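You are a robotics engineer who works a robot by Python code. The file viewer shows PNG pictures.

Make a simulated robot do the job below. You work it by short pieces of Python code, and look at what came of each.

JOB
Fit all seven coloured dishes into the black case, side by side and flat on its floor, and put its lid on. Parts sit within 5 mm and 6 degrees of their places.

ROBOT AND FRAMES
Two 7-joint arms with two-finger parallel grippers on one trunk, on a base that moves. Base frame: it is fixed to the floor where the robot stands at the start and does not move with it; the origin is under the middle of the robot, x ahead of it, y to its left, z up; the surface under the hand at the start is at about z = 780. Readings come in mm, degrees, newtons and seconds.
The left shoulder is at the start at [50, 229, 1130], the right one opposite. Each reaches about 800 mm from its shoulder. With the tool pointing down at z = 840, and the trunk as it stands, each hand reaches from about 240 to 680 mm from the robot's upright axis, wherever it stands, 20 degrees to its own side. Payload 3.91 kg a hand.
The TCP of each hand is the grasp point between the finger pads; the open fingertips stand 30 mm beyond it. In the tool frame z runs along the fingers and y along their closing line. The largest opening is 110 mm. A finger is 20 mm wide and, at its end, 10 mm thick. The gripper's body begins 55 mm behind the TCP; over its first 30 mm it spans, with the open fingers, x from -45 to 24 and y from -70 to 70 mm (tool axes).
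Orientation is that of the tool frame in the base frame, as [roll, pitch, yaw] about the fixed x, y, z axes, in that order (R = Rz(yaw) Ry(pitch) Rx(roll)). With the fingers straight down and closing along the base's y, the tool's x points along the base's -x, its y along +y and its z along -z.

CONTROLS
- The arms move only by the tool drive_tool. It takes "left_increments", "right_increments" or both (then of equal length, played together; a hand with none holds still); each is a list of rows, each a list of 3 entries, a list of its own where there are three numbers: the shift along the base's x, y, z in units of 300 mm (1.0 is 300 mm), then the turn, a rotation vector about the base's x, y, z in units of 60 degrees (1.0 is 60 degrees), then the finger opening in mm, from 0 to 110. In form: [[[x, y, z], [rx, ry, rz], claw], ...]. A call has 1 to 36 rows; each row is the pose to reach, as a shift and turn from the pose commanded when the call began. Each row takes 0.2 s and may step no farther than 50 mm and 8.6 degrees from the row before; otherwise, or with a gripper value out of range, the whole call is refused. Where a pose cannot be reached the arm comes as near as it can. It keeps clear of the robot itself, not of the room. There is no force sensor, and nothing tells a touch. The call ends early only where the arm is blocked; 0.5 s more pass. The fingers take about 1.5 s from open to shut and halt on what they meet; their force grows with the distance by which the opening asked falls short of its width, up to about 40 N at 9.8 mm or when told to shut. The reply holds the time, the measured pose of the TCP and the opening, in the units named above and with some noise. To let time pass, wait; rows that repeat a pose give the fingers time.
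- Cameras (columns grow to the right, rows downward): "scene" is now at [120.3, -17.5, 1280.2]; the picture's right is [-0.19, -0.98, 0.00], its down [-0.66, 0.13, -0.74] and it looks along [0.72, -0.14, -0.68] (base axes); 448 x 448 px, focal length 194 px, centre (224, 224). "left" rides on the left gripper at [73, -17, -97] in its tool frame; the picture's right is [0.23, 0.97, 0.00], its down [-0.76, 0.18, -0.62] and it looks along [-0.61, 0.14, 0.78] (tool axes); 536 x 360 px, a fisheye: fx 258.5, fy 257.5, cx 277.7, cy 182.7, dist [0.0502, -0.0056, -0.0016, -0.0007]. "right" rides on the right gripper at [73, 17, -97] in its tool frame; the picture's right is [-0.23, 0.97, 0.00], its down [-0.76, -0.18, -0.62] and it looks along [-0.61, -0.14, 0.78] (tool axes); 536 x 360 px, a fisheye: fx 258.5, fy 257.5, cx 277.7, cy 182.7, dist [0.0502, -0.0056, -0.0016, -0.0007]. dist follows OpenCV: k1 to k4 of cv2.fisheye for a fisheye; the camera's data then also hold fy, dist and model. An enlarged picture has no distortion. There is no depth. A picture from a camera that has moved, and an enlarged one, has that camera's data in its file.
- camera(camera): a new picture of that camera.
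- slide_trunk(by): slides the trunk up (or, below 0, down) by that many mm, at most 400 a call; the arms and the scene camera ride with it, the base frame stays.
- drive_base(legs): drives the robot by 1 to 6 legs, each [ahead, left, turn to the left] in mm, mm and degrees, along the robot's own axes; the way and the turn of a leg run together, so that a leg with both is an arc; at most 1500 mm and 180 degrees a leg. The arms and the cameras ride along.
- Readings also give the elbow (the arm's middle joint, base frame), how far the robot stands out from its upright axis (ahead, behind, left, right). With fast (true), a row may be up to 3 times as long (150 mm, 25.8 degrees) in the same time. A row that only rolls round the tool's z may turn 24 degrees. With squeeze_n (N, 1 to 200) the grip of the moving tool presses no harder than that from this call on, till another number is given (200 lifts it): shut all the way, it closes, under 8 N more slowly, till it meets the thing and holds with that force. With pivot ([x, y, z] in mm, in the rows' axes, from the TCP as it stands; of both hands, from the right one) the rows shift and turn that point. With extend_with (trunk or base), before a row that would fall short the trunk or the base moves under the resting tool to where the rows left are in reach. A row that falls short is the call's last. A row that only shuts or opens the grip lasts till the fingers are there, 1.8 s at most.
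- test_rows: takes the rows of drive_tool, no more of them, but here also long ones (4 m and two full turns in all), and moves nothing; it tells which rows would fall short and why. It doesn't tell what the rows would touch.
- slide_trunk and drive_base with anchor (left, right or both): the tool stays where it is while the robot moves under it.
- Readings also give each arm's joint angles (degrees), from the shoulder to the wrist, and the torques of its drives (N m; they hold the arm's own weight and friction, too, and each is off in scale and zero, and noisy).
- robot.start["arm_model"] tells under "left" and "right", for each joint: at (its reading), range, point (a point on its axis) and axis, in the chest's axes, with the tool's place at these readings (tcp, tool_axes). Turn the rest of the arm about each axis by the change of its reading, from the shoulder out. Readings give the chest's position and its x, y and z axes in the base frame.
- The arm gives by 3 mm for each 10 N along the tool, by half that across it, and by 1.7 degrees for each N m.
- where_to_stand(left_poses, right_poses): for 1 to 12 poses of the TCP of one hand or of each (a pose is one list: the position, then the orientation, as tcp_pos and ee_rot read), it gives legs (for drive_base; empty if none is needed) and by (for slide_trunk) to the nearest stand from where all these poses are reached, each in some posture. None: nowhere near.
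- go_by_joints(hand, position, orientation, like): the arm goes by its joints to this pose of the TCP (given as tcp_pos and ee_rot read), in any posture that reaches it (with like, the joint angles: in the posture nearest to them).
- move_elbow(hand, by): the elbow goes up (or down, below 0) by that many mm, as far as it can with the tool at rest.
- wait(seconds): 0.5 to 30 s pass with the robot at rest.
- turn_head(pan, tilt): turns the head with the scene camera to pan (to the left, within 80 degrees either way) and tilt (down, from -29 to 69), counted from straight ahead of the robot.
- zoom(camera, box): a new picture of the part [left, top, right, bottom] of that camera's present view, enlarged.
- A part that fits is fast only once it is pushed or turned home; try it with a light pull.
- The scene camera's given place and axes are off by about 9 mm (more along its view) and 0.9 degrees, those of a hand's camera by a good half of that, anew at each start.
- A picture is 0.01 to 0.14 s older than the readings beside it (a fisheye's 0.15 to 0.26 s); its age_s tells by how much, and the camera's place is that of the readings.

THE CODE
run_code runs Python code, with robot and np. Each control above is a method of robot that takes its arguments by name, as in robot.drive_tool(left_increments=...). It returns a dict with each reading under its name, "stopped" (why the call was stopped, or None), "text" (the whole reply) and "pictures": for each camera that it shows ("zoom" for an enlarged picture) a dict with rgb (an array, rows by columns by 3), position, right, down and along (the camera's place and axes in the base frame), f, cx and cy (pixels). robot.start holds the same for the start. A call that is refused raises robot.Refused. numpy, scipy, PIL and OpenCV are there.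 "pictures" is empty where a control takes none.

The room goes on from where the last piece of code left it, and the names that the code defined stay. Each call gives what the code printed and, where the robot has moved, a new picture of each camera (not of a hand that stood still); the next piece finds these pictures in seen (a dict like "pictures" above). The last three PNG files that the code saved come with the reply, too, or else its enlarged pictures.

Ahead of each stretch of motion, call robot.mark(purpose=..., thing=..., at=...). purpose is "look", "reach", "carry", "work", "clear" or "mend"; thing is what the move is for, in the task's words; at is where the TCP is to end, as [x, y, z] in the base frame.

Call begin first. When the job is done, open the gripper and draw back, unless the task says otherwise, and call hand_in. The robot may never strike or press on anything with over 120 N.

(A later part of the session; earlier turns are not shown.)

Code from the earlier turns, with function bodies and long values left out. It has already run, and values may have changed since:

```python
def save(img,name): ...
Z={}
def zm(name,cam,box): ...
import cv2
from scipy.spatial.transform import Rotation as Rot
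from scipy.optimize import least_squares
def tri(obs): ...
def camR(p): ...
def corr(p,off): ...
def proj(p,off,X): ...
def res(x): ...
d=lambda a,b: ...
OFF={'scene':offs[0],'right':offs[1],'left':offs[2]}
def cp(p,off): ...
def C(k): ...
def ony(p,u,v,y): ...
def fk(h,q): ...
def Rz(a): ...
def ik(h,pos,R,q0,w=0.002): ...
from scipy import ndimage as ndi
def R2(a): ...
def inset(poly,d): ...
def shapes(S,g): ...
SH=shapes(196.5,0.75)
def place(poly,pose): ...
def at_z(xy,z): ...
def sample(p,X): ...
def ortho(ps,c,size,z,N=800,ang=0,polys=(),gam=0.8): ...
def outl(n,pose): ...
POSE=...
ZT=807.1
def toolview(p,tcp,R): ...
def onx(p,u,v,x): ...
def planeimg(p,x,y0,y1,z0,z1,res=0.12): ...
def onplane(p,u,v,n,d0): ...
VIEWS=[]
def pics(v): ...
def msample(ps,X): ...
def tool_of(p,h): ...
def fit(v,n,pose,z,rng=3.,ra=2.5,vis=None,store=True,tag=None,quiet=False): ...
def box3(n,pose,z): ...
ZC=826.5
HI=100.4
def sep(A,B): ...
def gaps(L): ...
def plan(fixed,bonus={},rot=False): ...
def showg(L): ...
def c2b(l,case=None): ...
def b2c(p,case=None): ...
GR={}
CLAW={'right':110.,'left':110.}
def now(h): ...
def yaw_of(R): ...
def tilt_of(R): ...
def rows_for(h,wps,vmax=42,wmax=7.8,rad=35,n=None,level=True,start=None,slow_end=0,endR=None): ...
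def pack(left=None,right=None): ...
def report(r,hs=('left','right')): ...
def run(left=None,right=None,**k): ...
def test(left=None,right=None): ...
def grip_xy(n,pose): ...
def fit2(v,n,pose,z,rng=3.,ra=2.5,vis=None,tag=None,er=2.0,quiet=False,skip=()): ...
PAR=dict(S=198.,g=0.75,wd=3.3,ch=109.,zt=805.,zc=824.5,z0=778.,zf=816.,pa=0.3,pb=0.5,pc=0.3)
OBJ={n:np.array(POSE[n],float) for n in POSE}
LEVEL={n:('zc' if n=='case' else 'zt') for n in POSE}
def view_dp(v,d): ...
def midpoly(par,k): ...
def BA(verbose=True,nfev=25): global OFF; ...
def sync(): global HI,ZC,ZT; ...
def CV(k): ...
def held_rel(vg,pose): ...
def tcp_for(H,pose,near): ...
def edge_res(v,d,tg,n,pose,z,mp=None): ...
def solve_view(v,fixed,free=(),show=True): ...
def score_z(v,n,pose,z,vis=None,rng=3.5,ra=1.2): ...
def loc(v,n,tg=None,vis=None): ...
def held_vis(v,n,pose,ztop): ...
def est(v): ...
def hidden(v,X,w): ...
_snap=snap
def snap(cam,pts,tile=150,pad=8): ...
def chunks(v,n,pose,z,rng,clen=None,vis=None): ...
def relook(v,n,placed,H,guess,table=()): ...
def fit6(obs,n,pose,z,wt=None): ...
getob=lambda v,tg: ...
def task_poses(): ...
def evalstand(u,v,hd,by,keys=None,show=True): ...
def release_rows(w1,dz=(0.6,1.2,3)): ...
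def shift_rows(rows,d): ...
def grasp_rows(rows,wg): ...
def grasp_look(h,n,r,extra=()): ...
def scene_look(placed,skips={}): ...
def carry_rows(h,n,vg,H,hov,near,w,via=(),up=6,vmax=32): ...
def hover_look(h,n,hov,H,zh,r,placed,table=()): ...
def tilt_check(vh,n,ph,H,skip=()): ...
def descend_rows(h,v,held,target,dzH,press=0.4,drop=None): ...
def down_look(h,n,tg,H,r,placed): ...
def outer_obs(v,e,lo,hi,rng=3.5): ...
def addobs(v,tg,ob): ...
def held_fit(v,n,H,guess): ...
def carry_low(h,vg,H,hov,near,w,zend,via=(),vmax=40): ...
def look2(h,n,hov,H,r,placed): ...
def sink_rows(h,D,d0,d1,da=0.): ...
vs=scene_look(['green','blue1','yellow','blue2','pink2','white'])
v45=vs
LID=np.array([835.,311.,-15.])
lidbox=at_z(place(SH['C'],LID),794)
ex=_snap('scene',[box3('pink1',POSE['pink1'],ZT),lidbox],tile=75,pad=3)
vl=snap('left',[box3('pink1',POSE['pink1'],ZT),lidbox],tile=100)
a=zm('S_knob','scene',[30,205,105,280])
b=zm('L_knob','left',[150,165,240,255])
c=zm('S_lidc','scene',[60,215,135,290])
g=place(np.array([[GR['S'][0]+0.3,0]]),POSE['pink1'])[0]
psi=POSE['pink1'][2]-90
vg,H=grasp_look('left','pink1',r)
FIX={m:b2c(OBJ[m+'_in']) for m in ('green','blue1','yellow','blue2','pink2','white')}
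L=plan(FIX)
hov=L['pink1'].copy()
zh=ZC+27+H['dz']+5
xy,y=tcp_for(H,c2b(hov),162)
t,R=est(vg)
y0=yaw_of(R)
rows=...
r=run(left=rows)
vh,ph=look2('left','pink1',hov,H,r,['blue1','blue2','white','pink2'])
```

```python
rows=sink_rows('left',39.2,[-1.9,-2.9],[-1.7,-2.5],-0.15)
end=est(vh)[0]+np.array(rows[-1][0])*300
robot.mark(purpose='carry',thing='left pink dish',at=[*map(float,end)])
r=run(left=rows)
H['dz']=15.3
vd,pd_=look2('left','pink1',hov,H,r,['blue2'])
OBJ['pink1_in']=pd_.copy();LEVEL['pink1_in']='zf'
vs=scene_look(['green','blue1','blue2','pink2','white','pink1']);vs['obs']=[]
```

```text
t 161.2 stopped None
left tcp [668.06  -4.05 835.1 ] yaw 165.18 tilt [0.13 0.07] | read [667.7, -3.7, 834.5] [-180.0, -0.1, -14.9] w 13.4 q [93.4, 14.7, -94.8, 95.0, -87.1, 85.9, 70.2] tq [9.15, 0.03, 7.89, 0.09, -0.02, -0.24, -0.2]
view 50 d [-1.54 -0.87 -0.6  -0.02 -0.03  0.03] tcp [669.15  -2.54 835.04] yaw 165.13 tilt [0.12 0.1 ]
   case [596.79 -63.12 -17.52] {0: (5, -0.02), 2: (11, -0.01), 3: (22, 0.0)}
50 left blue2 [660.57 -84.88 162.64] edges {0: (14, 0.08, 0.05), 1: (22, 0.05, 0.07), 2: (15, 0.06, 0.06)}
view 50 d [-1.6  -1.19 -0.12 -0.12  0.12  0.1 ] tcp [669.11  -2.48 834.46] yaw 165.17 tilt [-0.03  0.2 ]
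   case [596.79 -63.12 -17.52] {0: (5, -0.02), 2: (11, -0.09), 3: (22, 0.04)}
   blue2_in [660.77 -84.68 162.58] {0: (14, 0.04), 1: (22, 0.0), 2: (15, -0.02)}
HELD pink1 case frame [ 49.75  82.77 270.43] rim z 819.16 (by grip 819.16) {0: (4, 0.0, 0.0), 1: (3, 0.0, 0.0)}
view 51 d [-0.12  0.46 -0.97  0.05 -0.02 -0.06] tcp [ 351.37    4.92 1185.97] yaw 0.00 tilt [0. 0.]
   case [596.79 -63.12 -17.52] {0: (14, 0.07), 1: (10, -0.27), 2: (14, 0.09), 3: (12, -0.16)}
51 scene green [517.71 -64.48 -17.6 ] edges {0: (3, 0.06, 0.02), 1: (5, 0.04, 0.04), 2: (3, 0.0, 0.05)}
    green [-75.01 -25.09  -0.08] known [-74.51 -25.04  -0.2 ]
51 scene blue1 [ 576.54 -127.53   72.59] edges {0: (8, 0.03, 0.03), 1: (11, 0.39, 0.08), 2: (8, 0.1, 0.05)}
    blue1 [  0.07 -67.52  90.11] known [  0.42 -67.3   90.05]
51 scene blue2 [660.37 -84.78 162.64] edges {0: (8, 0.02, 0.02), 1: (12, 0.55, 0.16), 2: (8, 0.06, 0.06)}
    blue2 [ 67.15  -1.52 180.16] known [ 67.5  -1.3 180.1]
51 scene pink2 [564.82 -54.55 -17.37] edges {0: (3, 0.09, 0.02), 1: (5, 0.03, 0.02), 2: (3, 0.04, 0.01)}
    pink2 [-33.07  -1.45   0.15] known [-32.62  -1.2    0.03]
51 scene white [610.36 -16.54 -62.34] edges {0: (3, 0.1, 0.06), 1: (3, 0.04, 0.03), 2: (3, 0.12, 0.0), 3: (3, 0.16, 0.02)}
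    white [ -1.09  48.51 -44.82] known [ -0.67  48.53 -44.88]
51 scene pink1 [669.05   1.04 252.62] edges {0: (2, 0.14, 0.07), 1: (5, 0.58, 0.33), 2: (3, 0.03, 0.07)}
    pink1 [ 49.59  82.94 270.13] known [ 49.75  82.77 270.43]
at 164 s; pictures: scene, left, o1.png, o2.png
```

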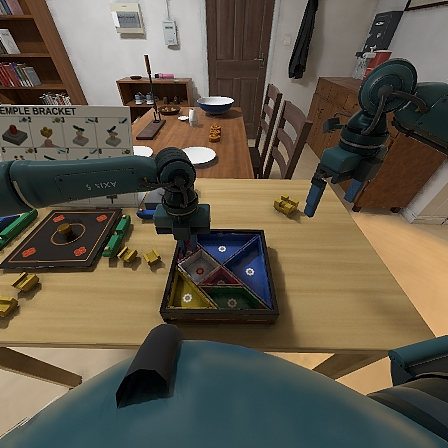

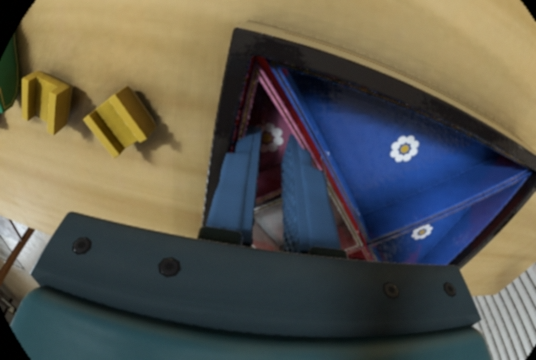

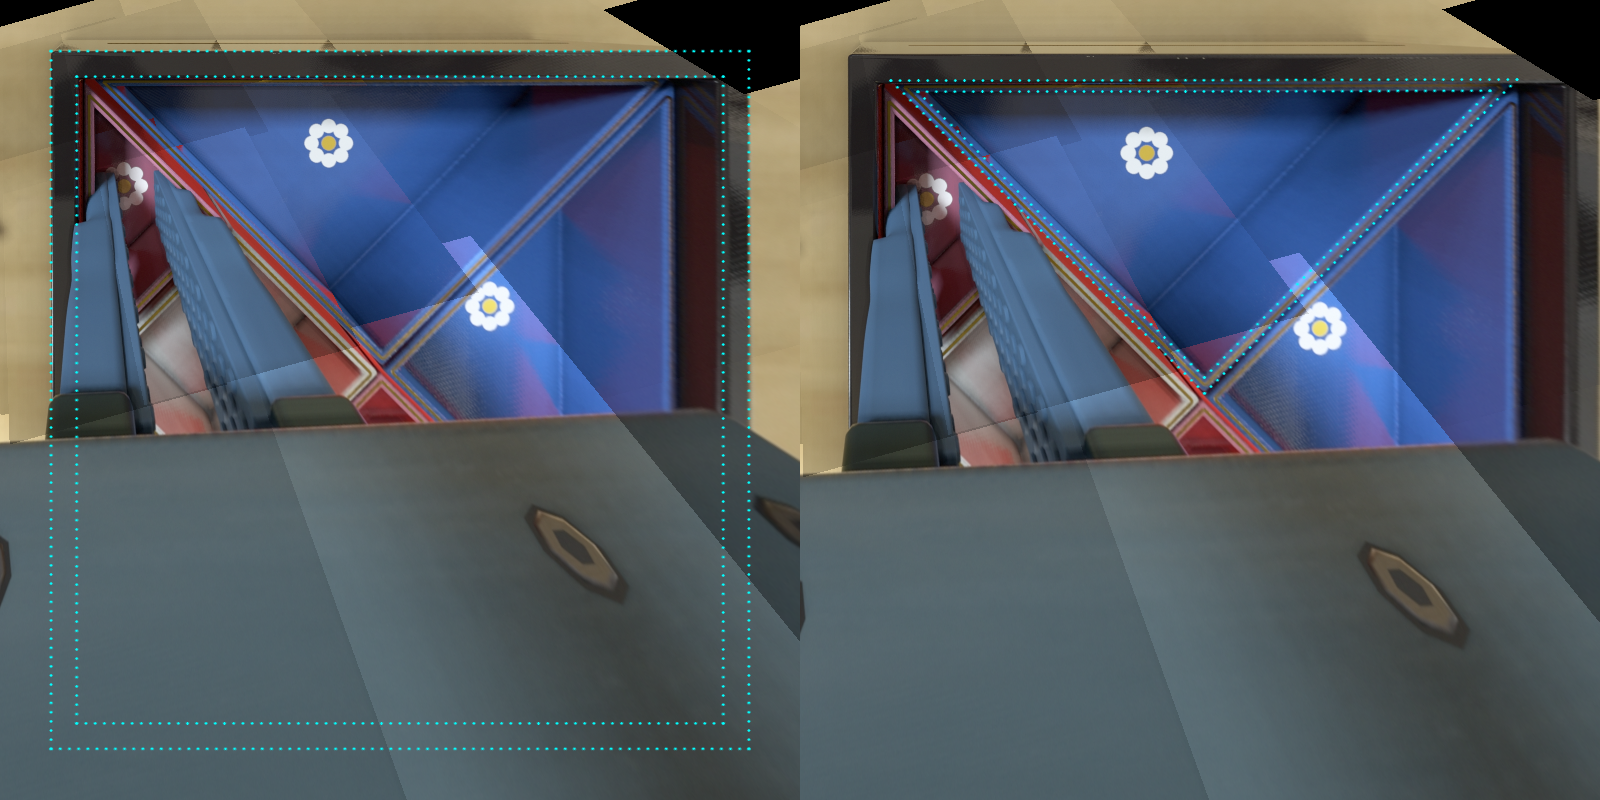

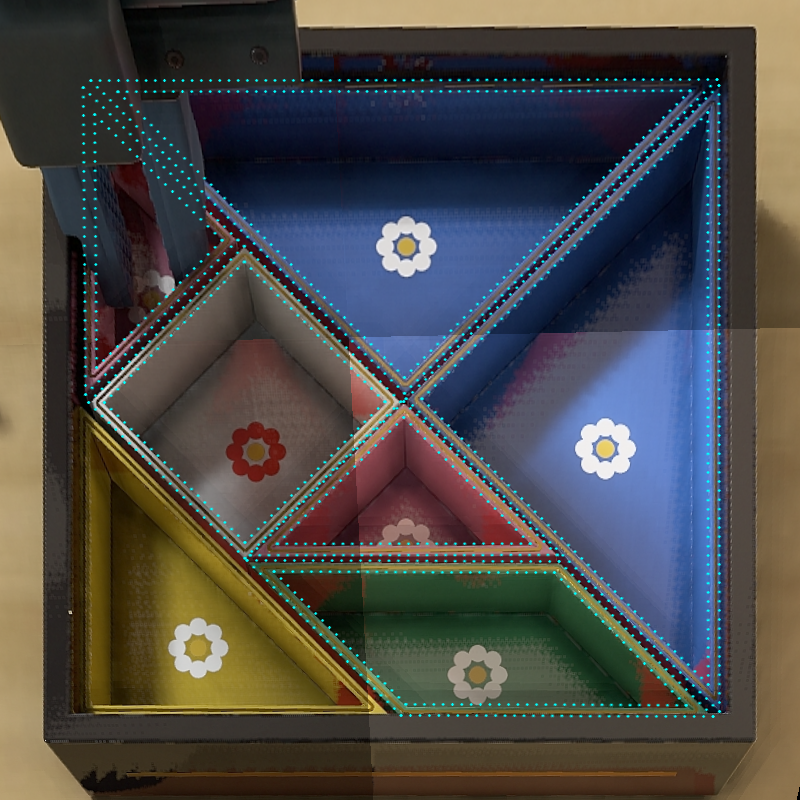

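```python
def lid_obs(v,pose,z,b=93.3,rng=4.,circ=True,vis=None):
    ps=pics(v);p0=cp(v['full'],OFF[v['cam']]+v['dp']);Rc=camR(p0);s=np.arange(-rng-3,rng+3,.1);ob=[];per={}
    segs=[]
    for e in range(4):
        nn=R2(pose[2]+90*e)@[1,0];t=R2(pose[2]+90*e)@[0,1]
        for al in np.arange(-84,84,12): segs.append((e,pose[:2]+b*nn+np.linspace(al,al+12,12)[:,None,None]*t+s[None,:,None]*nn))
    if circ:
        for a in np.arange(0,360,15):
            aa=np.radians(np.linspace(a-2,a+2,6));nn=np.c_[np.cos(aa),np.sin(aa)];segs.append((4,pose[:2]+nn[:,None,:]*(39.3+s)[None,:,None]))
    for e,XY in segs:
        m=len(s)//2
        if hidden(v,at_z(XY[[0,-1],m],z),v.get('w')).any(): continue
        col,ok=msample(ps,at_z(XY.reshape(-1,2),z))
        if not ok.all(): continue
        C3=col.reshape(len(XY),len(s),3);Y=C3[...,0]+C3[...,1]-1.4*C3[...,2]
        pr=ndi.gaussian_filter1d(Y.mean(0),2);rid=np.minimum(pr-np.interp(s-2.6,s,pr),pr-np.interp(s+2.6,s,pr));j=np.argmax(np.where(np.abs(s)<rng,rid,-1e9))
        if rid[j]<60 or Y[:,j].min()<0.55*Y[:,j].max(): continue
        m=np.abs(s-s[j])<2.2;wg=np.maximum(pr[m]-(pr[j]-0.6*rid[j]),0);sj=(wg*s[m]).sum()/wg.sum()
        X=np.r_[[np.interp(sj,s,XY[...,k].mean(0)) for k in range(2)],z];q=Rc.T@(X-p0['position']);ob.append((e,q/np.linalg.norm(q)));per.setdefault(e,[]).append(sj)
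    print(v['id'],v['cam'],'lid',{e:(len(x),round(float(np.median(x)),2),round(float(np.std(x)),2)) for e,x in per.items()}); return ob
LP=dict(b=93.3,r=39.3)
def lid_res(v,ob,x,b,rr,d=None):
    Rw=Rot.from_rotvec(np.radians(np.r_[R2(POSE['case'][2])@x[4:6],0])).as_matrix()@Rz(x[2]);c=np.r_[x[:2],x[3]]
    E=np.array([e for e,_ in ob]);Q=np.array([q for _,q in ob]);o,R=corr(v['full'],OFF[v['cam']]+(v['dp'] if d is None else view_dp(v,d)))
    D=Q@R.T@Rw;oo=Rw.T@(o-c);t=-oo[2]/D[:,2];X=(oo+D*t[:,None])[:,:2]
    N=np.array([[1,0],[0,1],[-1,0],[0,-1],[0,0]])[E]
    return np.where(E==4,np.linalg.norm(X,axis=1)-rr,(X*N).sum(1)-b)/(0.05+t*0.0003)
def lid_fit(obs,x0,dims=False,tilt=1.0,zprior=None):
    def f(x):
        b,rr=(x[6],x[7]) if dims else (LP['b'],LP['r'])
        return np.concatenate([lid_res(v,ob,x,b,rr) for v,ob in obs]+[x[4:6]/tilt]+([[(x[3]-zprior[0])/zprior[1]]] if zprior else []))
    s=least_squares(f,np.r_[x0,[LP['b'],LP['r']] if dims else []],loss='soft_l1');x=s.x;sd=np.sqrt(np.diag(np.linalg.inv(s.jac.T@s.jac)))
    if dims: LP.update(b=x[6],r=x[7])
    print('lid',x,'case frame',b2c(x[:3]),'sd',sd,'cost %.1f/%d'%(s.cost,len(s.fun))); return x[:6]
vs=snap('scene',[lidbox,box3('case',POSE['case'],ZC)],tile=75,pad=3);vs['d']=v45['d'].copy();vs['dp']=v45['dp'].copy()
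obs=[(v,lid_obs(v,np.array([834.,310,-15]),794)) for v in (v45,vl,vs)]
XL=lid_fit(obs,[834,310,-15,794,0,0],dims=True,tilt=.05)
a=cp(Z['S_knob'],OFF['scene']+v45['dp']);b=cp(Z['L_knob'],OFF['left']+vl['dp'])
print('cap top',tri([(a,202,136),(b,243,345)]))
# side view of the knob: planes through its axis, facing each camera
ims=[]
for v in (vs,vl):
    o=pics(v)[0]['position'];d=XL[:2]-o[:2];d/=np.linalg.norm(d);t=np.array([d[1],-d[0]])
    S_,Zz=np.meshgrid(np.arange(-30,30,.1),np.arange(845,780,-.1));c,ok=msample(pics(v),np.c_[XL[:2]+S_.ravel()[:,None]*t,Zz.ravel()])
    im=np.ascontiguousarray((255*(c.reshape(*S_.shape,3)/255)**.6).astype(np.uint8))
    for z in range(785,845,5): cv2.line(im,(0,int((845-z)*10)),(25,int((845-z)*10)),(0,255,255));cv2.putText(im,str(z),(28,int((845-z)*10)+4),0,.45,(0,255,255))
    for s_ in range(-25,30,5): cv2.line(im,(int((s_+30)*10),0),(int((s_+30)*10),15),(0,255,255));cv2.putText(im,str(s_),(int((s_+30)*10)-10,30),0,.45,(0,255,255))
    ims.append(im);print('slope',(o[2]-820)/np.linalg.norm(XL[:2]-o[:2]))
save(np.hstack(ims),'o1.png')
```

```text
45 scene lid {0: (13, 0.39, 0.06), 1: (6, -0.43, 0.01), 2: (14, -0.52, 0.05), 3: (14, -0.01, 0.02), 4: (14, 0.16, 0.26)}
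46 left lid {0: (6, 0.07, 0.01), 2: (2, -0.73, 0.01), 3: (14, 0.03, 0.01), 4: (19, -0.11, 0.4)}
52 scene lid {0: (14, 0.65, 0.06), 1: (14, -0.2, 0.04), 2: (14, -0.72, 0.05), 3: (14, -0.13, 0.01), 4: (21, -0.16, 0.46)}
lid [834.2  309.56 -15.03 794.21   0.06  -0.07  92.99  39.14] case frame [114.23 426.85   2.48] sd [0.11 0.06 0.03 0.09 0.03 0.03 0.06 0.04] cost 23.6/181
cap top (array([845.33, 317.16, 810.38]), array([0.22, 0.22]))
slope 0.6409278766032905
slope 0.8040923170732251
at 166 s; pictures: o1.png
```

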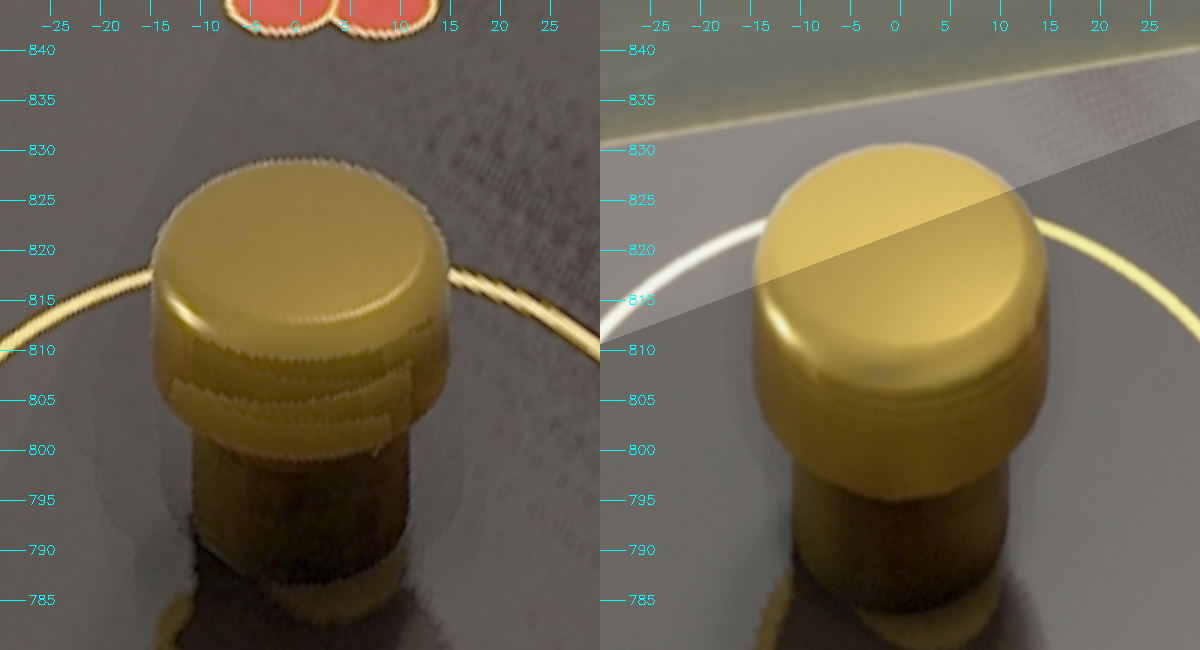

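```python
t,R=est(vd);y0=yaw_of(R);CLAW['left']=3.;g=XL[:2];psi=95.
lr=release_rows(3,(0.4,1.0,3))+shift_rows(rows_for('left',[[*t[:2],885,y0,3],[*g,885,psi,52],[*g,828.5,psi,52]],level=False,start=(t+[0,0,2.5],R),rad=[22,28],vmax=38,slow_end=2),[0,0,3])
lr+=[[lr[-1][0],lr[-1][1],15.]]
robot.mark(purpose='reach',thing='lid',at=[*map(float,g),828.5])
r=run(left=lr)
vg=snap('left',[lidbox],tile=130);vg['w']=r['left_gripper_width']
ob=lid_obs(vg,XL[:3],XL[3]); XG=lid_fit([(vg,ob)],XL,tilt=.15)
vs=scene_look(['green','blue1','blue2','pink2','white','pink1','yellow'])
vr=snap('right',[box3('case',POSE['case'],ZC)],tile=90);vr['w']=110
save(ortho(pics(vr),POSE['case'],250,PAR['zf'],800,POSE['case'][2],[]),'o1.png')
```

```text
t 170.7 stopped None
left tcp [833.8  307.46 827.71] yaw 94.84 tilt [-0.03  0.12] | read [833.1, 309.5, 828.1] [179.9, 0.1, -85.2] w 28.8 q [89.9, 44.9, -91.8, 70.3, -89.4, 88.2, -54.7] tq [10.1, -0.35, 7.32, 0.8, 0.12, -0.08, -0.14]
53 left lid {0: (11, -1.2, 0.02), 1: (4, -4.13, 0.01), 2: (8, -1.79, 0.1), 3: (7, 0.99, 0.01), 4: (17, 0.31, 1.68)}
lid [833.58 307.96 -15.06 792.6   -0.07  -0.03] case frame [114.12 425.14   2.45] sd [0.03 0.03 0.03 0.03 0.04 0.04] cost 2.7/49
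view 54 d [-0.03  0.85 -1.34  0.09 -0.01  0.  ] tcp [ 350.93    5.08 1185.74] yaw 0.00 tilt [0. 0.]
   case [596.79 -63.12 -17.52] {0: (14, 0.12), 1: (13, -0.16), 2: (14, 0.11), 3: (14, -0.19)}
54 scene green [517.61 -64.38 -17.66] edges {0: (3, 0.02, 0.04), 1: (5, -0.03, 0.03), 2: (3, 0.07, 0.05)}
    green [-75.14 -25.03  -0.14] known [-74.51 -25.04  -0.2 ]
54 scene blue1 [ 576.34 -127.53   72.47] edges {0: (8, 0.09, 0.01), 1: (9, 0.4, 0.02), 2: (8, 0.16, 0.08)}
    blue1 [ -0.12 -67.58  89.99] known [  0.42 -67.3   90.05]
54 scene blue2 [660.27 -84.78 162.58] edges {0: (8, 0.07, 0.03), 1: (12, 0.67, 0.12), 2: (8, 0.06, 0.04)}
    blue2 [ 67.05  -1.55 180.1 ] known [ 67.5  -1.3 180.1]
54 scene pink2 [564.72 -54.45 -17.37] edges {0: (3, 0.08, 0.01), 1: (5, 0.05, 0.03), 2: (3, 0.05, 0.02)}
    pink2 [-33.19  -1.38   0.15] known [-32.62  -1.2    0.03]
54 scene white [610.56 -16.44 -62.22] edges {0: (3, 0.07, 0.05), 1: (3, 0.15, 0.06), 2: (3, 0.39, 0.05), 3: (3, 0.17, 0.05)}
    white [ -0.92  48.66 -44.7 ] known [ -0.67  48.53 -44.88]
54 scene pink1 [670.25   0.74 251.12] edges {0: (3, 0.08, 0.05), 1: (5, 0.06, 0.08), 2: (3, 0.12, 0.09)}
    pink1 [ 50.83  83.01 268.63] known [ 49.75  82.77 270.43]
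54 scene yellow [556.51  22.6  117.36] edges {1: (8, 0.01, 0.02)}
    yellow [-64.22  69.63 134.88] known [-65.42  67.78 134.94]
at 171 s; pictures: scene, left, o2.png, o1.png
```

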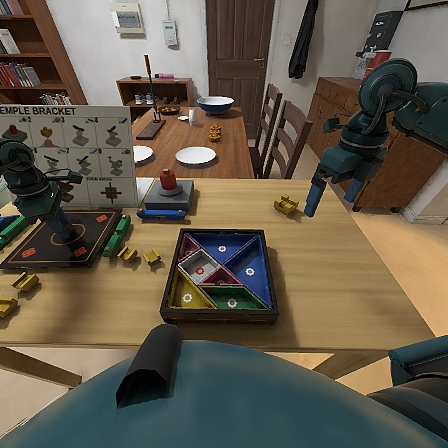

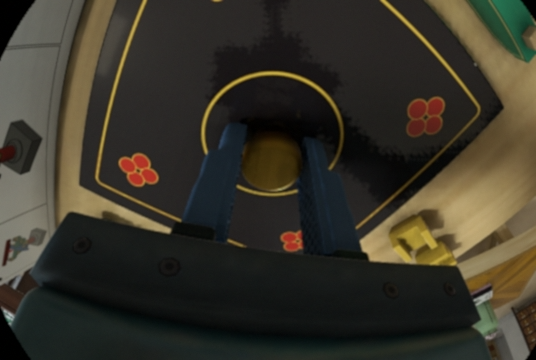

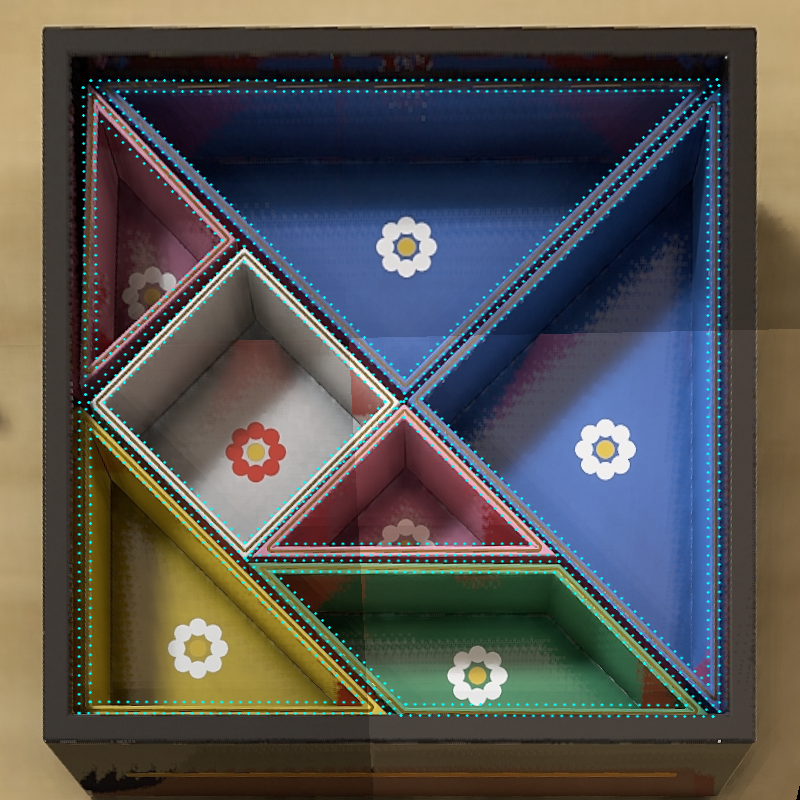

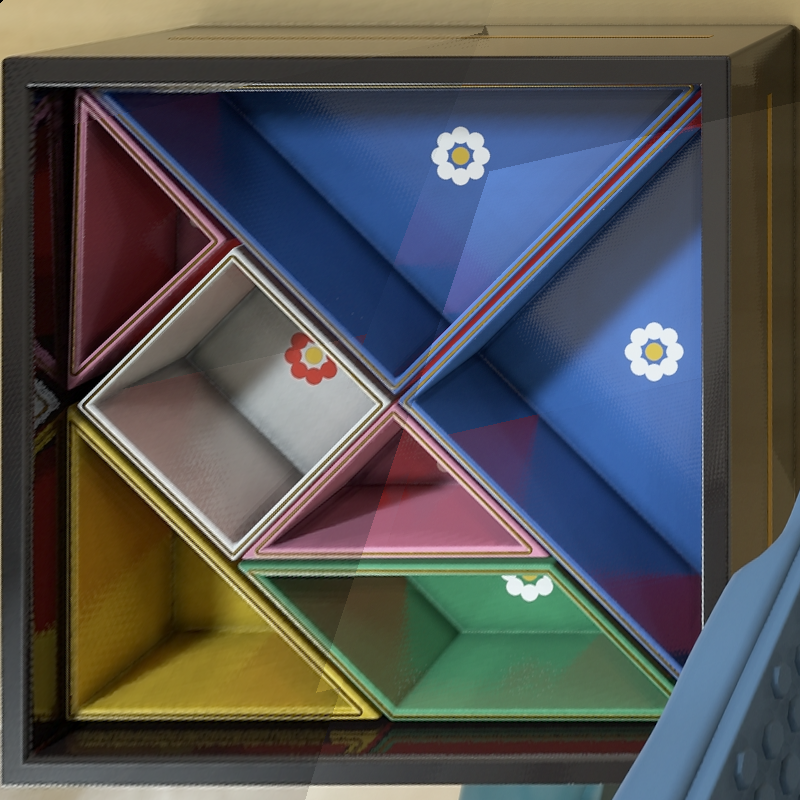

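```python
loc(vr,'case')
o=pics(vr)[0]['position']
def visr(X):
    t=(ZC-o[2])/(X[:,2]-o[2]);Y=(o[:2]+(X[:,:2]-o[:2])*t[:,None]-POSE['case'][:2])@R2(POSE['case'][2]); return np.abs(Y).max(1)<HI-1.5
OBJ['pink1_in']=c2b([51.2,83.1,268.7])
ALL=['green','blue1','blue2','pink2','white','pink1','yellow']
for m in ALL: fit2(vr,m,OBJ[m+'_in'],PAR['zf'],rng=2,ra=1,er=1.2,vis=visr,tag=m+'_in',quiet=True)
solve_view(vr,['case']+[m+'_in' for m in ('green','blue1','blue2','pink2')],show=True)
solve_view(vs,['case']+[m+'_in' for m in ('green','blue1','blue2','pink2')],show=False)
for m in ALL:
    x=fit6([(vr,getob(vr,m+'_in')),(vs,getob(vs,m+'_in'))],m,OBJ[m+'_in'],PAR['zf'])
save(np.hstack([ortho(pics(vr),POSE['case'],250,ZC,800,POSE['case'][2],outl('case',POSE['case'])),ortho(pics(vs),POSE['case'],250,ZC,800,POSE['case'][2],outl('case',POSE['case']))]),'o1.png')
vr0,vs0=vr,vs
# lid against the tool
t,R=est(vg);HL=dict(xy=R2(-yaw_of(R))@(XG[:2]-t[:2]),a=XG[2]-yaw_of(R),dz=t[2]-XG[3]);print(HL)
t=t+np.r_[XL[:2]-XG[:2],XL[3]-XG[3]]
xy,y=tcp_for(HL,POSE['case'],92);zh=ZC+13.2+HL['dz']+6;print(t,xy,y,zh)
y0=yaw_of(R);CLAW['left']=15.
rows=rows_for('left',[[*t[:2],zh+14,y0,15],[*xy,zh+12,y,15],[*xy,zh,y,15]],level=False,start=(t,R),rad=[14,8],vmax=32,slow_end=2);print(len(rows));test(left=rows)
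```

```text
view 55 d [ 1.31  0.23  2.28  0.13 -0.01  0.08] tcp [ 610.25 -316.89  948.99] yaw -171.36 tilt [-0.2  -0.17]
   case [596.79 -63.12 -17.52] {0: (13, 0.0), 1: (12, 0.04), 2: (10, -0.01), 3: (14, 0.0)}
view 55 d [0.75 0.3  1.48 0.09 0.11 0.13] tcp [ 610.72 -316.36  949.66] yaw -171.33 tilt [-0.32 -0.12]
   case [596.79 -63.12 -17.52] {0: (13, 0.17), 1: (12, 0.08), 2: (10, -0.55), 3: (14, 0.09)}
   green_in [518.21 -64.58 -17.72] {0: (2, 0.03), 1: (5, -0.1), 2: (3, -0.09), 3: (4, 0.1)}
   blue1_in [ 576.94 -127.43   72.53] {0: (7, -0.02), 2: (8, -0.05)}
   blue2_in [660.77 -84.68 162.58] {0: (8, 0.21), 2: (8, -0.12)}
   pink2_in [565.32 -54.45 -17.49] {0: (3, -0.08), 1: (5, -0.15), 2: (3, 1.29)}
green case [-74.63 -24.99  -0.18] z 819.43 tilt about u,v [-0.    0.11] sd [0.07 0.08 0.07 0.04 0.07 0.13] corner z [819.48 819.38 819.38 819.47] cost 2.1
blue1 case [  0.29 -67.42  90.08] z 819.76 tilt about u,v [-0.28 -0.24] sd [0.06 0.04 0.05 0.1  0.12 0.1 ] corner z [819.44 819.51 820.33] cost 5.6
blue2 case [ 67.3   -1.44 180.08] z 819.70 tilt about u,v [-0.17 -0.47] sd [0.05 0.06 0.05 0.06 0.06 0.08] corner z [819.17 820.27 819.67] cost 4.1
pink2 case [-32.52  -1.43   0.2 ] z 819.09 tilt about u,v [0.56 1.01] sd [0.06 0.12 0.17 0.08 0.21 0.31] corner z [818.52 819.84 818.9 ] cost 10.3
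white case [ -0.65  48.51 -44.84] z 819.40 tilt about u,v [0.3  0.06] sd [0.05 0.08 0.15 0.07 0.11 0.13] corner z [819.35 819.66 819.45 819.14] cost 3.8
pink1 case [ 50.91  83.   268.41] z 819.38 tilt about u,v [ 0.03 -0.15] sd [0.09 0.08 0.19 0.08 0.19 0.19] corner z [819.36 819.52 819.26] cost 3.0
yellow case [-65.8   67.57 134.94] z 819.48 tilt about u,v [-0.06 -0.04] sd [0.09 0.06 0.08 0.04 0.08 0.08] corner z [819.42 819.52 819.49] cost 0.5
{'xy': array([0.52, 0.18]), 'a': np.float64(-109.90677526991155), 'dz': np.float64(35.11643865789517)}
[834.42 309.06 829.33] [596.99 -63.63] 92.39097198310931 881.2663145456264
19
every row is in reach
at 171 s; pictures: scene, o1.png
```

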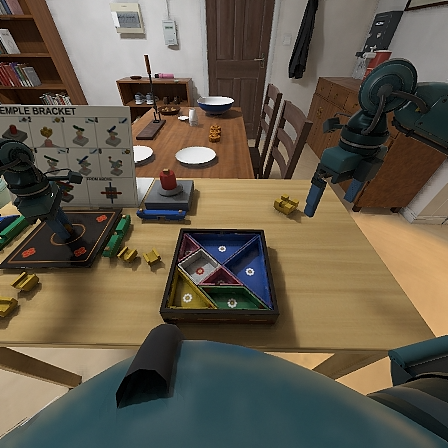

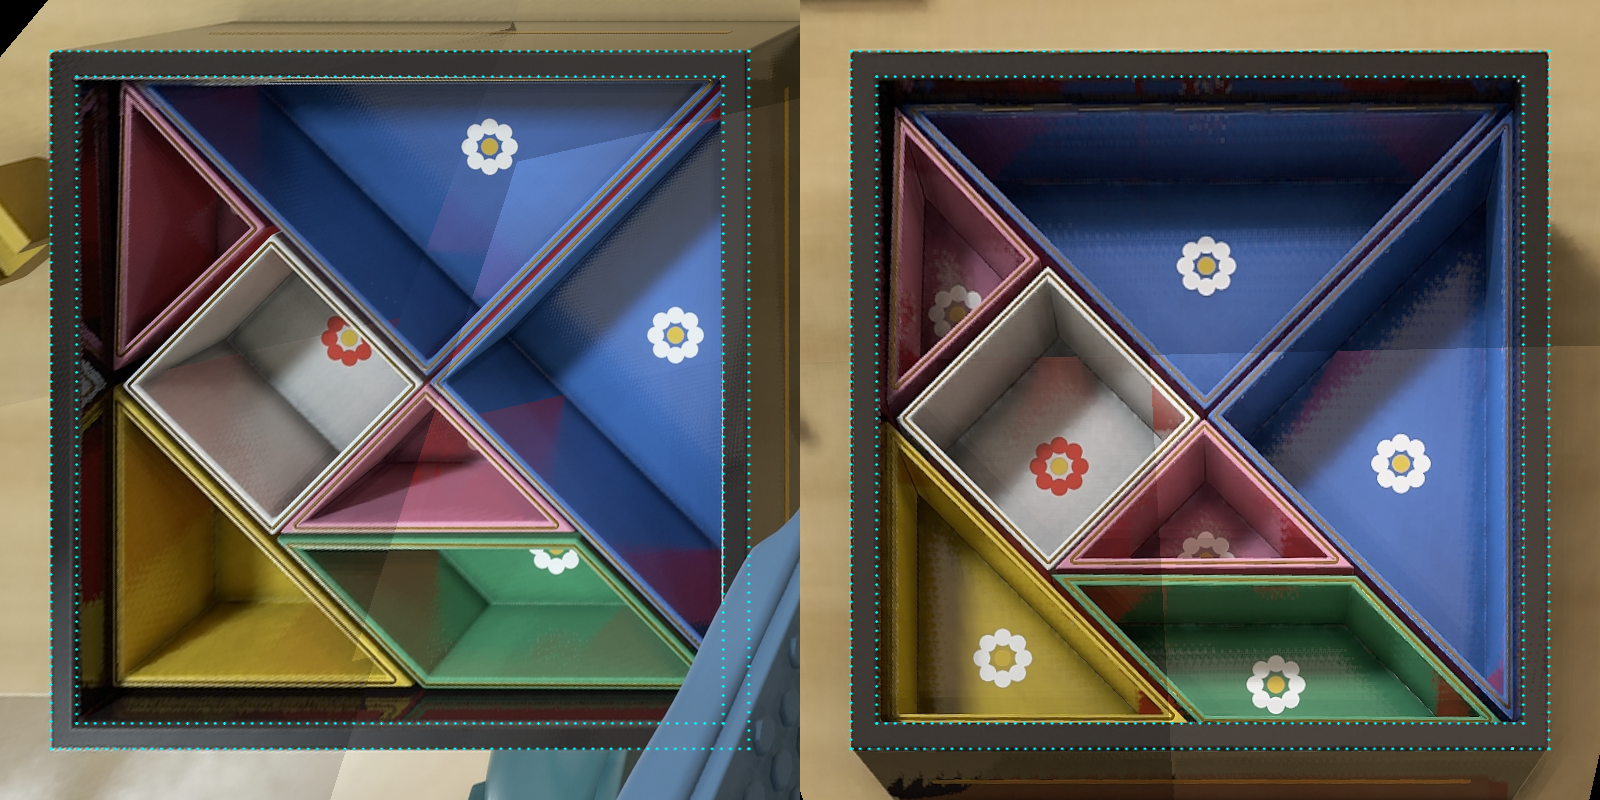

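```python
robot.mark(purpose='carry',thing='lid',at=[*map(float,xy),868.])
r=run(left=rows)
def lid_look(r,zguess,XH=None):
    lb=at_z(place(SH['C'],POSE['case']),zguess)
    vl=snap('left',[lb],tile=130);vl['w']=r['left_gripper_width']
    t,R=est(vl);g0=np.r_[t[:2]+R2(yaw_of(R))@HL['xy'],yaw_of(R)+HL['a'],t[2]-HL['dz'],0,0]
    ol=lid_obs(vl,g0[:3],g0[3]);print('left camera alone');xl=lid_fit([(vl,ol)],g0,tilt=2)
    vs=snap('scene',[lb,box3('case',POSE['case'],ZC)],tile=75,pad=3);vs['d']=vs0['d'].copy();vs['dp']=vs0['dp'].copy()
    vr=snap('right',[lb],tile=90);vr['w']=110;vr['d']=vr0['d'].copy();vr['dp']=vr0['dp'].copy()
    print('camera shifts',vs['full']['position']-vs0['full']['position'],vr['full']['position']-vr0['full']['position'])
    obs=[(v,lid_obs(v,xl[:3],xl[3],rng=6)) for v in (vs,vr)];print('scene and right');x=lid_fit(obs,xl,tilt=2)
    bd=place(np.array([[1,1],[-1,1],[-1,-1],[1,-1]])*LP['b'],x[:3])
    save(np.hstack([ortho(pics(v),POSE['case'],270,x[3],800,POSE['case'][2],[bd,place(SH['C'],x[:3])]) for v in (vs,vr)]),'o1.png')
    return vl,vs,vr,xl,x
vl,vs,vr,xl,x=lid_look(r,zh-HL['dz'])
a=robot.zoom(camera='scene',box=[150,215,290,345])['pictures']['zoom'];b=robot.zoom(camera='right',box=[60,30,180,150])['pictures']['zoom']
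save(np.hstack([cv2.resize(a['rgb'],(700,700),interpolation=cv2.INTER_CUBIC),cv2.resize(b['rgb'],(700,700),interpolation=cv2.INTER_CUBIC)]),'o2.png')
```

```text
t 174.8 stopped None
left tcp [595.75 -64.62 880.37] yaw 92.55 tilt [0.   0.19] | read [595.8, -64.2, 880.3] [180.0, 0.0, -87.5] w 28.8 q [96.4, 4.2, -89.0, 97.8, -83.4, 90.5, 11.4] tq [9.73, 1.47, 9.88, 0.05, -0.03, -0.23, -0.12]
56 left lid {0: (11, -0.38, 0.03), 1: (4, -0.57, 0.01), 2: (8, -0.19, 0.12), 3: (7, -0.25, 0.01), 4: (18, -0.13, 0.05)}
left camera alone
lid [595.51 -64.14 -17.37 845.25  -0.1    0.03] case frame [-0.92 -1.36  0.15] sd [0.03 0.03 0.03 0.03 0.04 0.04] cost 2.5/50
camera shifts [0.3 0.  0.9] [ 0.2  0.  -0.1]
57 scene lid {0: (3, -0.17, 0.17), 1: (14, 1.34, 0.07), 2: (14, 0.22, 0.08), 3: (14, -1.49, 0.04), 4: (19, 0.16, 1.13)}
58 right lid {0: (14, -1.82, 0.05), 2: (9, 6.81, 0.03), 3: (12, -4.98, 0.06), 4: (14, -2.0, 3.85)}
scene and right
lid [594.43 -61.79 -17.16 847.42  -1.18   0.97] case frame [-2.66  0.56  0.36] sd [0.06 0.06 0.09 0.09 0.08 0.08] cost 326.6/115
at 175 s; pictures: scene, left, o1.png, o2.png
```

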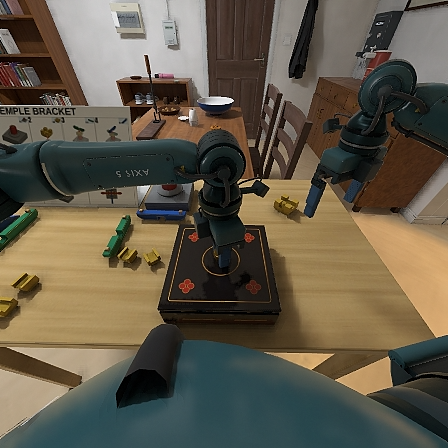

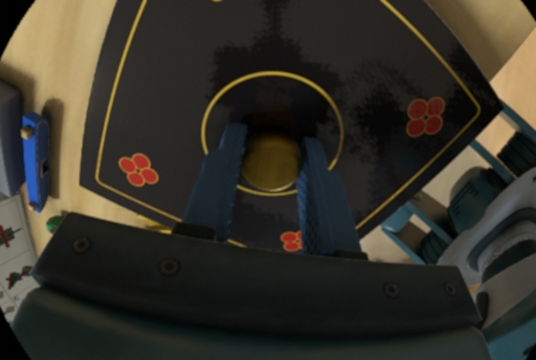

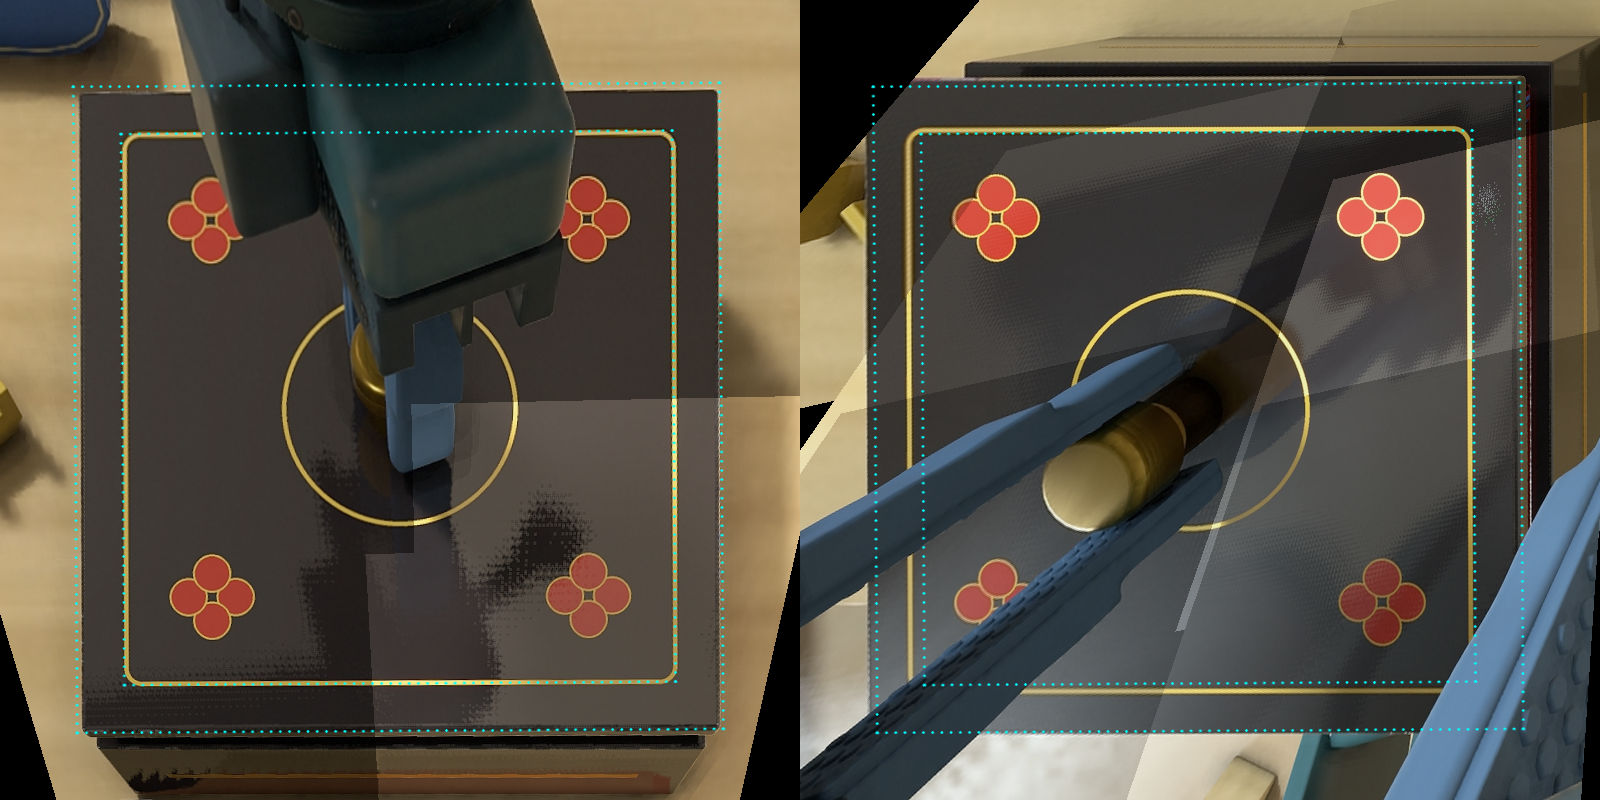

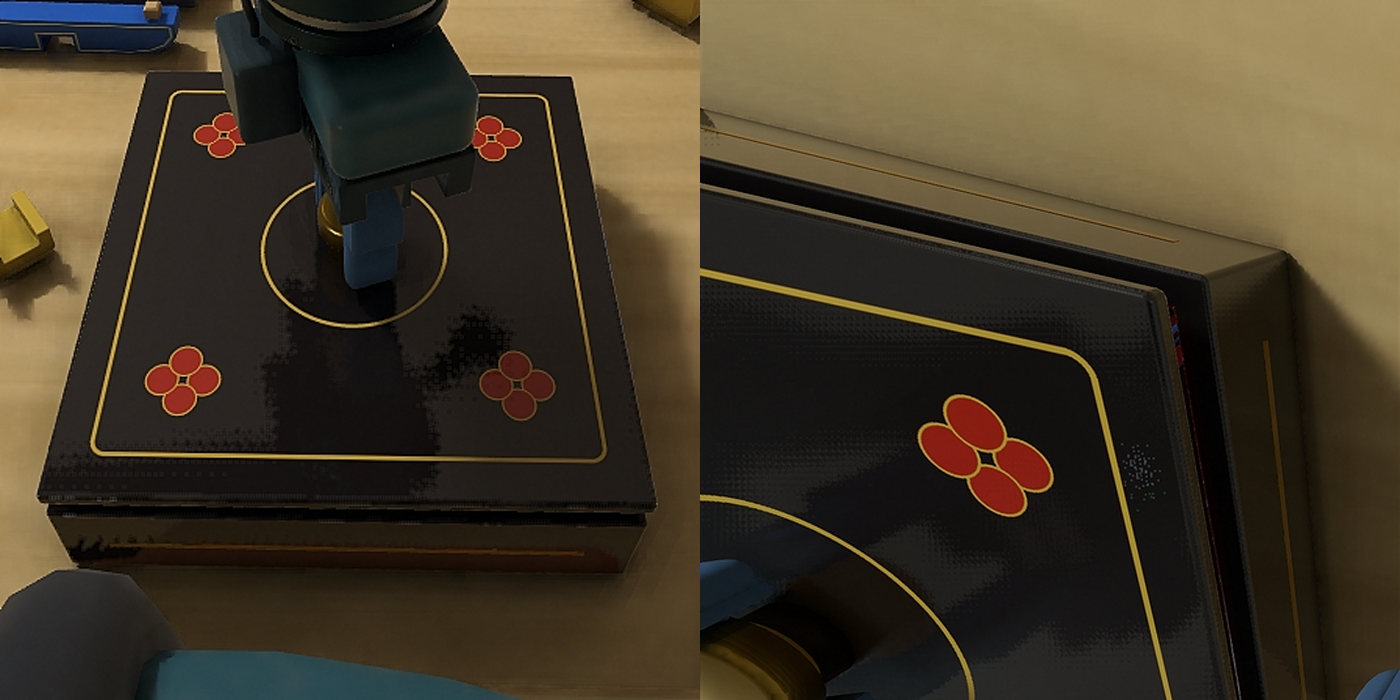

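```python
print(vr0['full']['position'],vr0['full']['along'],vr['full']['position'],vr['full']['along'],[ (t['position'],t['f']) for t in vr['tiles']][:3])
lb=at_z(place(SH['C'],POSE['case']),846)
vr=snap('right',[lb,box3('case',POSE['case'],ZC)],tile=90);vr['w']=110;vr['d']=vr0['d'].copy();vr['dp']=vr0['dp'].copy()
print(vr['full']['position'])
o1=lid_obs(vr,xl[:3],xl[3],rng=7); lid_fit([(vr,o1)],xl,tilt=.2)
lid_fit([(vs,lid_obs(vs,xl[:3],xl[3]))],xl,tilt=.2)
save(np.hstack([ortho(pics(v),POSE['case'],270,ZC,800,POSE['case'][2],outl('case',POSE['case'])) for v in (vs,vr)]),'o1.png')
save(np.hstack([vr0['full']['rgb'],vr['full']['rgb']]),'o2.png')
```

```text
[ 686.6 -321.2 1047.7] [-0.62  0.05 -0.78] [ 686.8 -321.2 1047.6] [-0.62  0.04 -0.78] [(array([ 686.8, -321.2, 1047.6]), 285.8), (array([ 686.8, -321.2, 1047.6]), 629.1), (array([ 686.8, -321.2, 1047.6]), 653.2)]
[ 686.8 -321.2 1047.6]
59 right lid {0: (14, -1.82, 0.04), 2: (11, 6.88, 0.05), 3: (12, -4.95, 0.09), 4: (18, -2.96, 4.57)}
lid [596.33 -63.79 -17.27 851.36  -0.12  -0.01] case frame [-0.25 -0.77  0.24] sd [0.05 0.14 0.04 0.13 0.05 0.05] cost 1.2/57
57 scene lid {0: (3, -0.17, 0.17), 1: (14, 1.34, 0.07), 2: (14, 0.22, 0.08), 3: (14, -1.49, 0.04), 4: (19, 0.16, 1.13)}
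lid [595.05 -62.51 -17.3  846.11  -0.06  -0.02] case frame [-1.85  0.06  0.21] sd [0.08 0.04 0.04 0.12 0.07 0.05] cost 0.7/66
at 175 s; pictures: o1.png, o2.png
```

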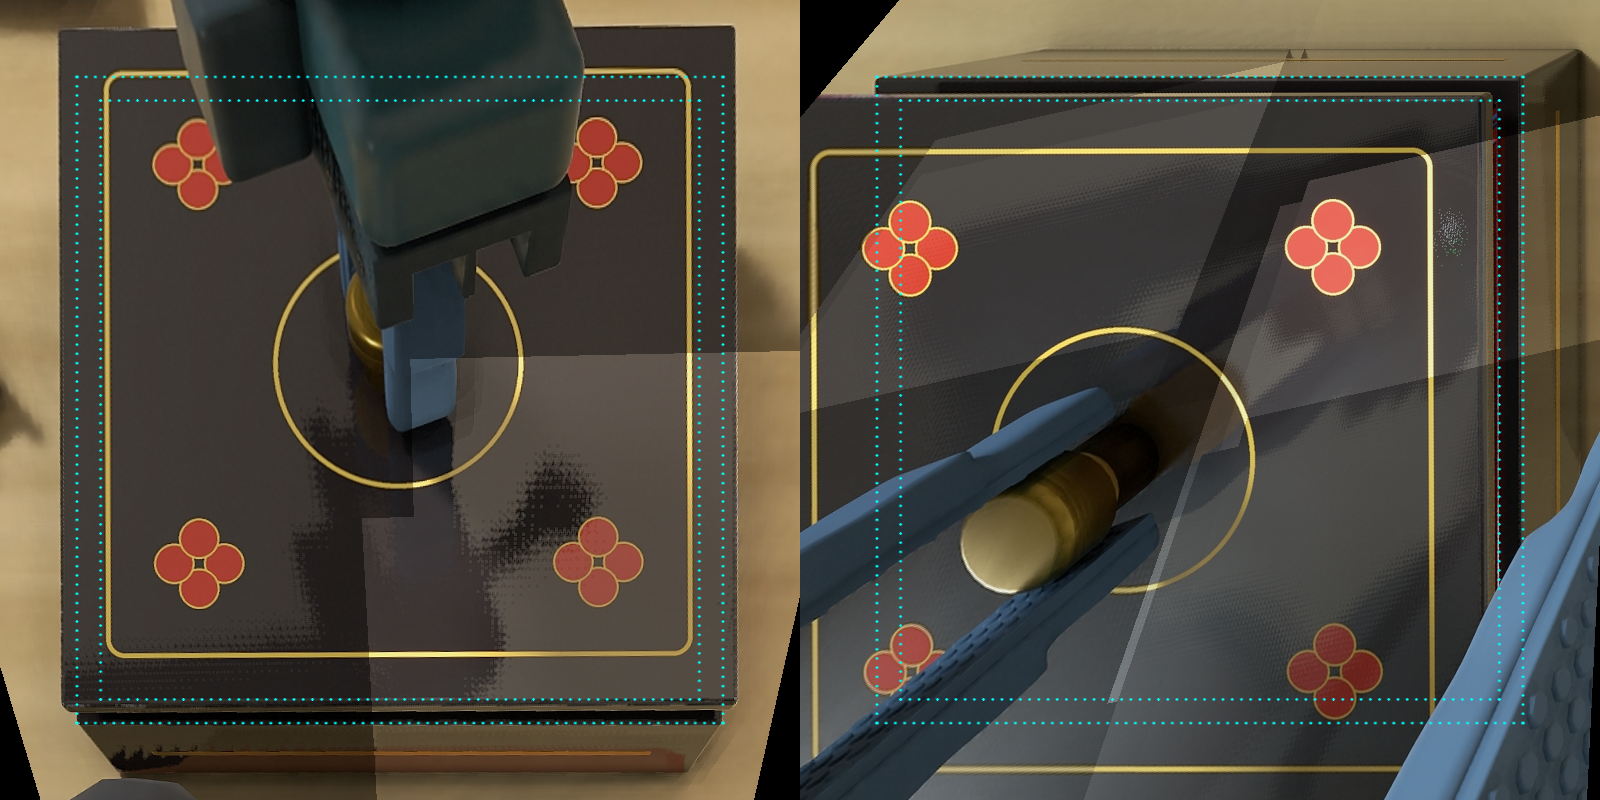

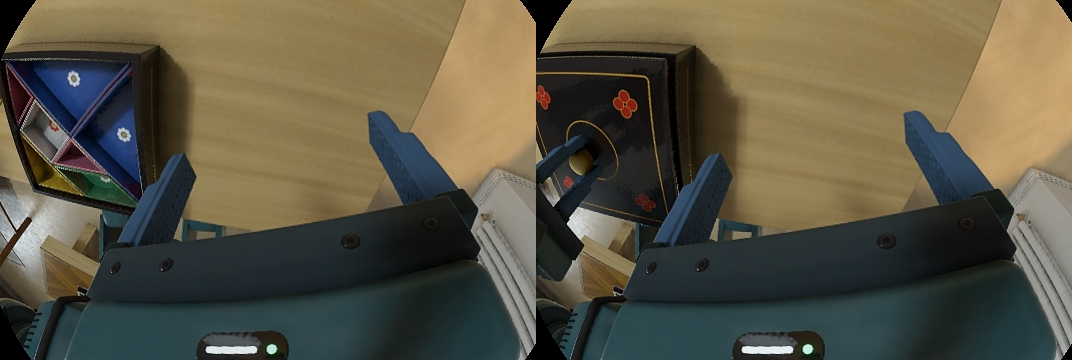

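```python
r=robot.wait(seconds=0.6); report(r,['left'])
vl,vs,vr,xl,x=lid_look(r,zh-HL['dz'])
for v in (vs,vr): lid_fit([(v,lid_obs(v,x[:3],x[3]))],x,tilt=.2)
```

```text
t 175.4 stopped None
left tcp [595.76 -64.67 880.81] yaw 92.51 tilt [-0.03  0.15] | read [595.9, -64.2, 880.8] [180.0, 0.0, -87.6] w 28.8 q [96.4, 4.2, -89.0, 97.9, -83.4, 90.5, 11.4] tq [9.71, 1.59, 9.92, -0.31, 0.05, -0.11, -0.16]
60 left lid {0: (11, -0.33, 0.03), 1: (4, -0.55, 0.0), 2: (8, -0.26, 0.12), 3: (7, -0.24, 0.01), 4: (18, -0.12, 0.06)}
left camera alone
lid [595.54 -64.19 -17.41 845.7   -0.11  -0.01] case frame [-0.87 -1.4   0.11] sd [0.03 0.03 0.03 0.03 0.04 0.04] cost 2.4/50
camera shifts [ 0.2 -0.1  1. ] [ 0.1 -0.2 -0.1]
61 scene lid {0: (3, 0.09, 0.21), 1: (14, 1.39, 0.08), 2: (14, 0.16, 0.09), 3: (14, -1.49, 0.03), 4: (19, 0.07, 1.15)}
62 right lid {0: (14, 0.18, 0.04), 1: (11, 0.46, 0.09), 2: (10, -0.51, 0.07), 3: (12, -1.34, 0.06), 4: (17, -0.55, 0.74)}
scene and right
lid [595.94 -62.93 -17.3  845.31   0.01   0.07] case frame [-0.87 -0.08  0.22] sd [0.04 0.05 0.04 0.05 0.02 0.03] cost 105.9/130
61 scene lid {0: (3, 0.33, 0.07), 1: (14, 0.18, 0.01), 2: (14, -0.01, 0.01), 3: (14, -0.07, 0.06), 4: (20, 0.01, 0.15)}
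lid [595.12 -62.54 -17.34 846.68  -0.08  -0.06] case frame [-1.77  0.05  0.18] sd [0.08 0.04 0.04 0.12 0.07 0.05] cost 0.8/67
62 right lid {0: (14, 0.04, 0.06), 1: (11, -0.32, 0.01), 2: (10, -0.0, 0.14), 3: (13, -0.24, 0.02), 4: (17, -0.03, 0.09)}
lid [596.3  -63.74 -17.32 845.99  -0.15   0.  ] case frame [-0.28 -0.73  0.2 ] sd [0.04 0.11 0.03 0.09 0.03 0.03] cost 0.9/67
at 175 s; pictures: scene, o1.png
```

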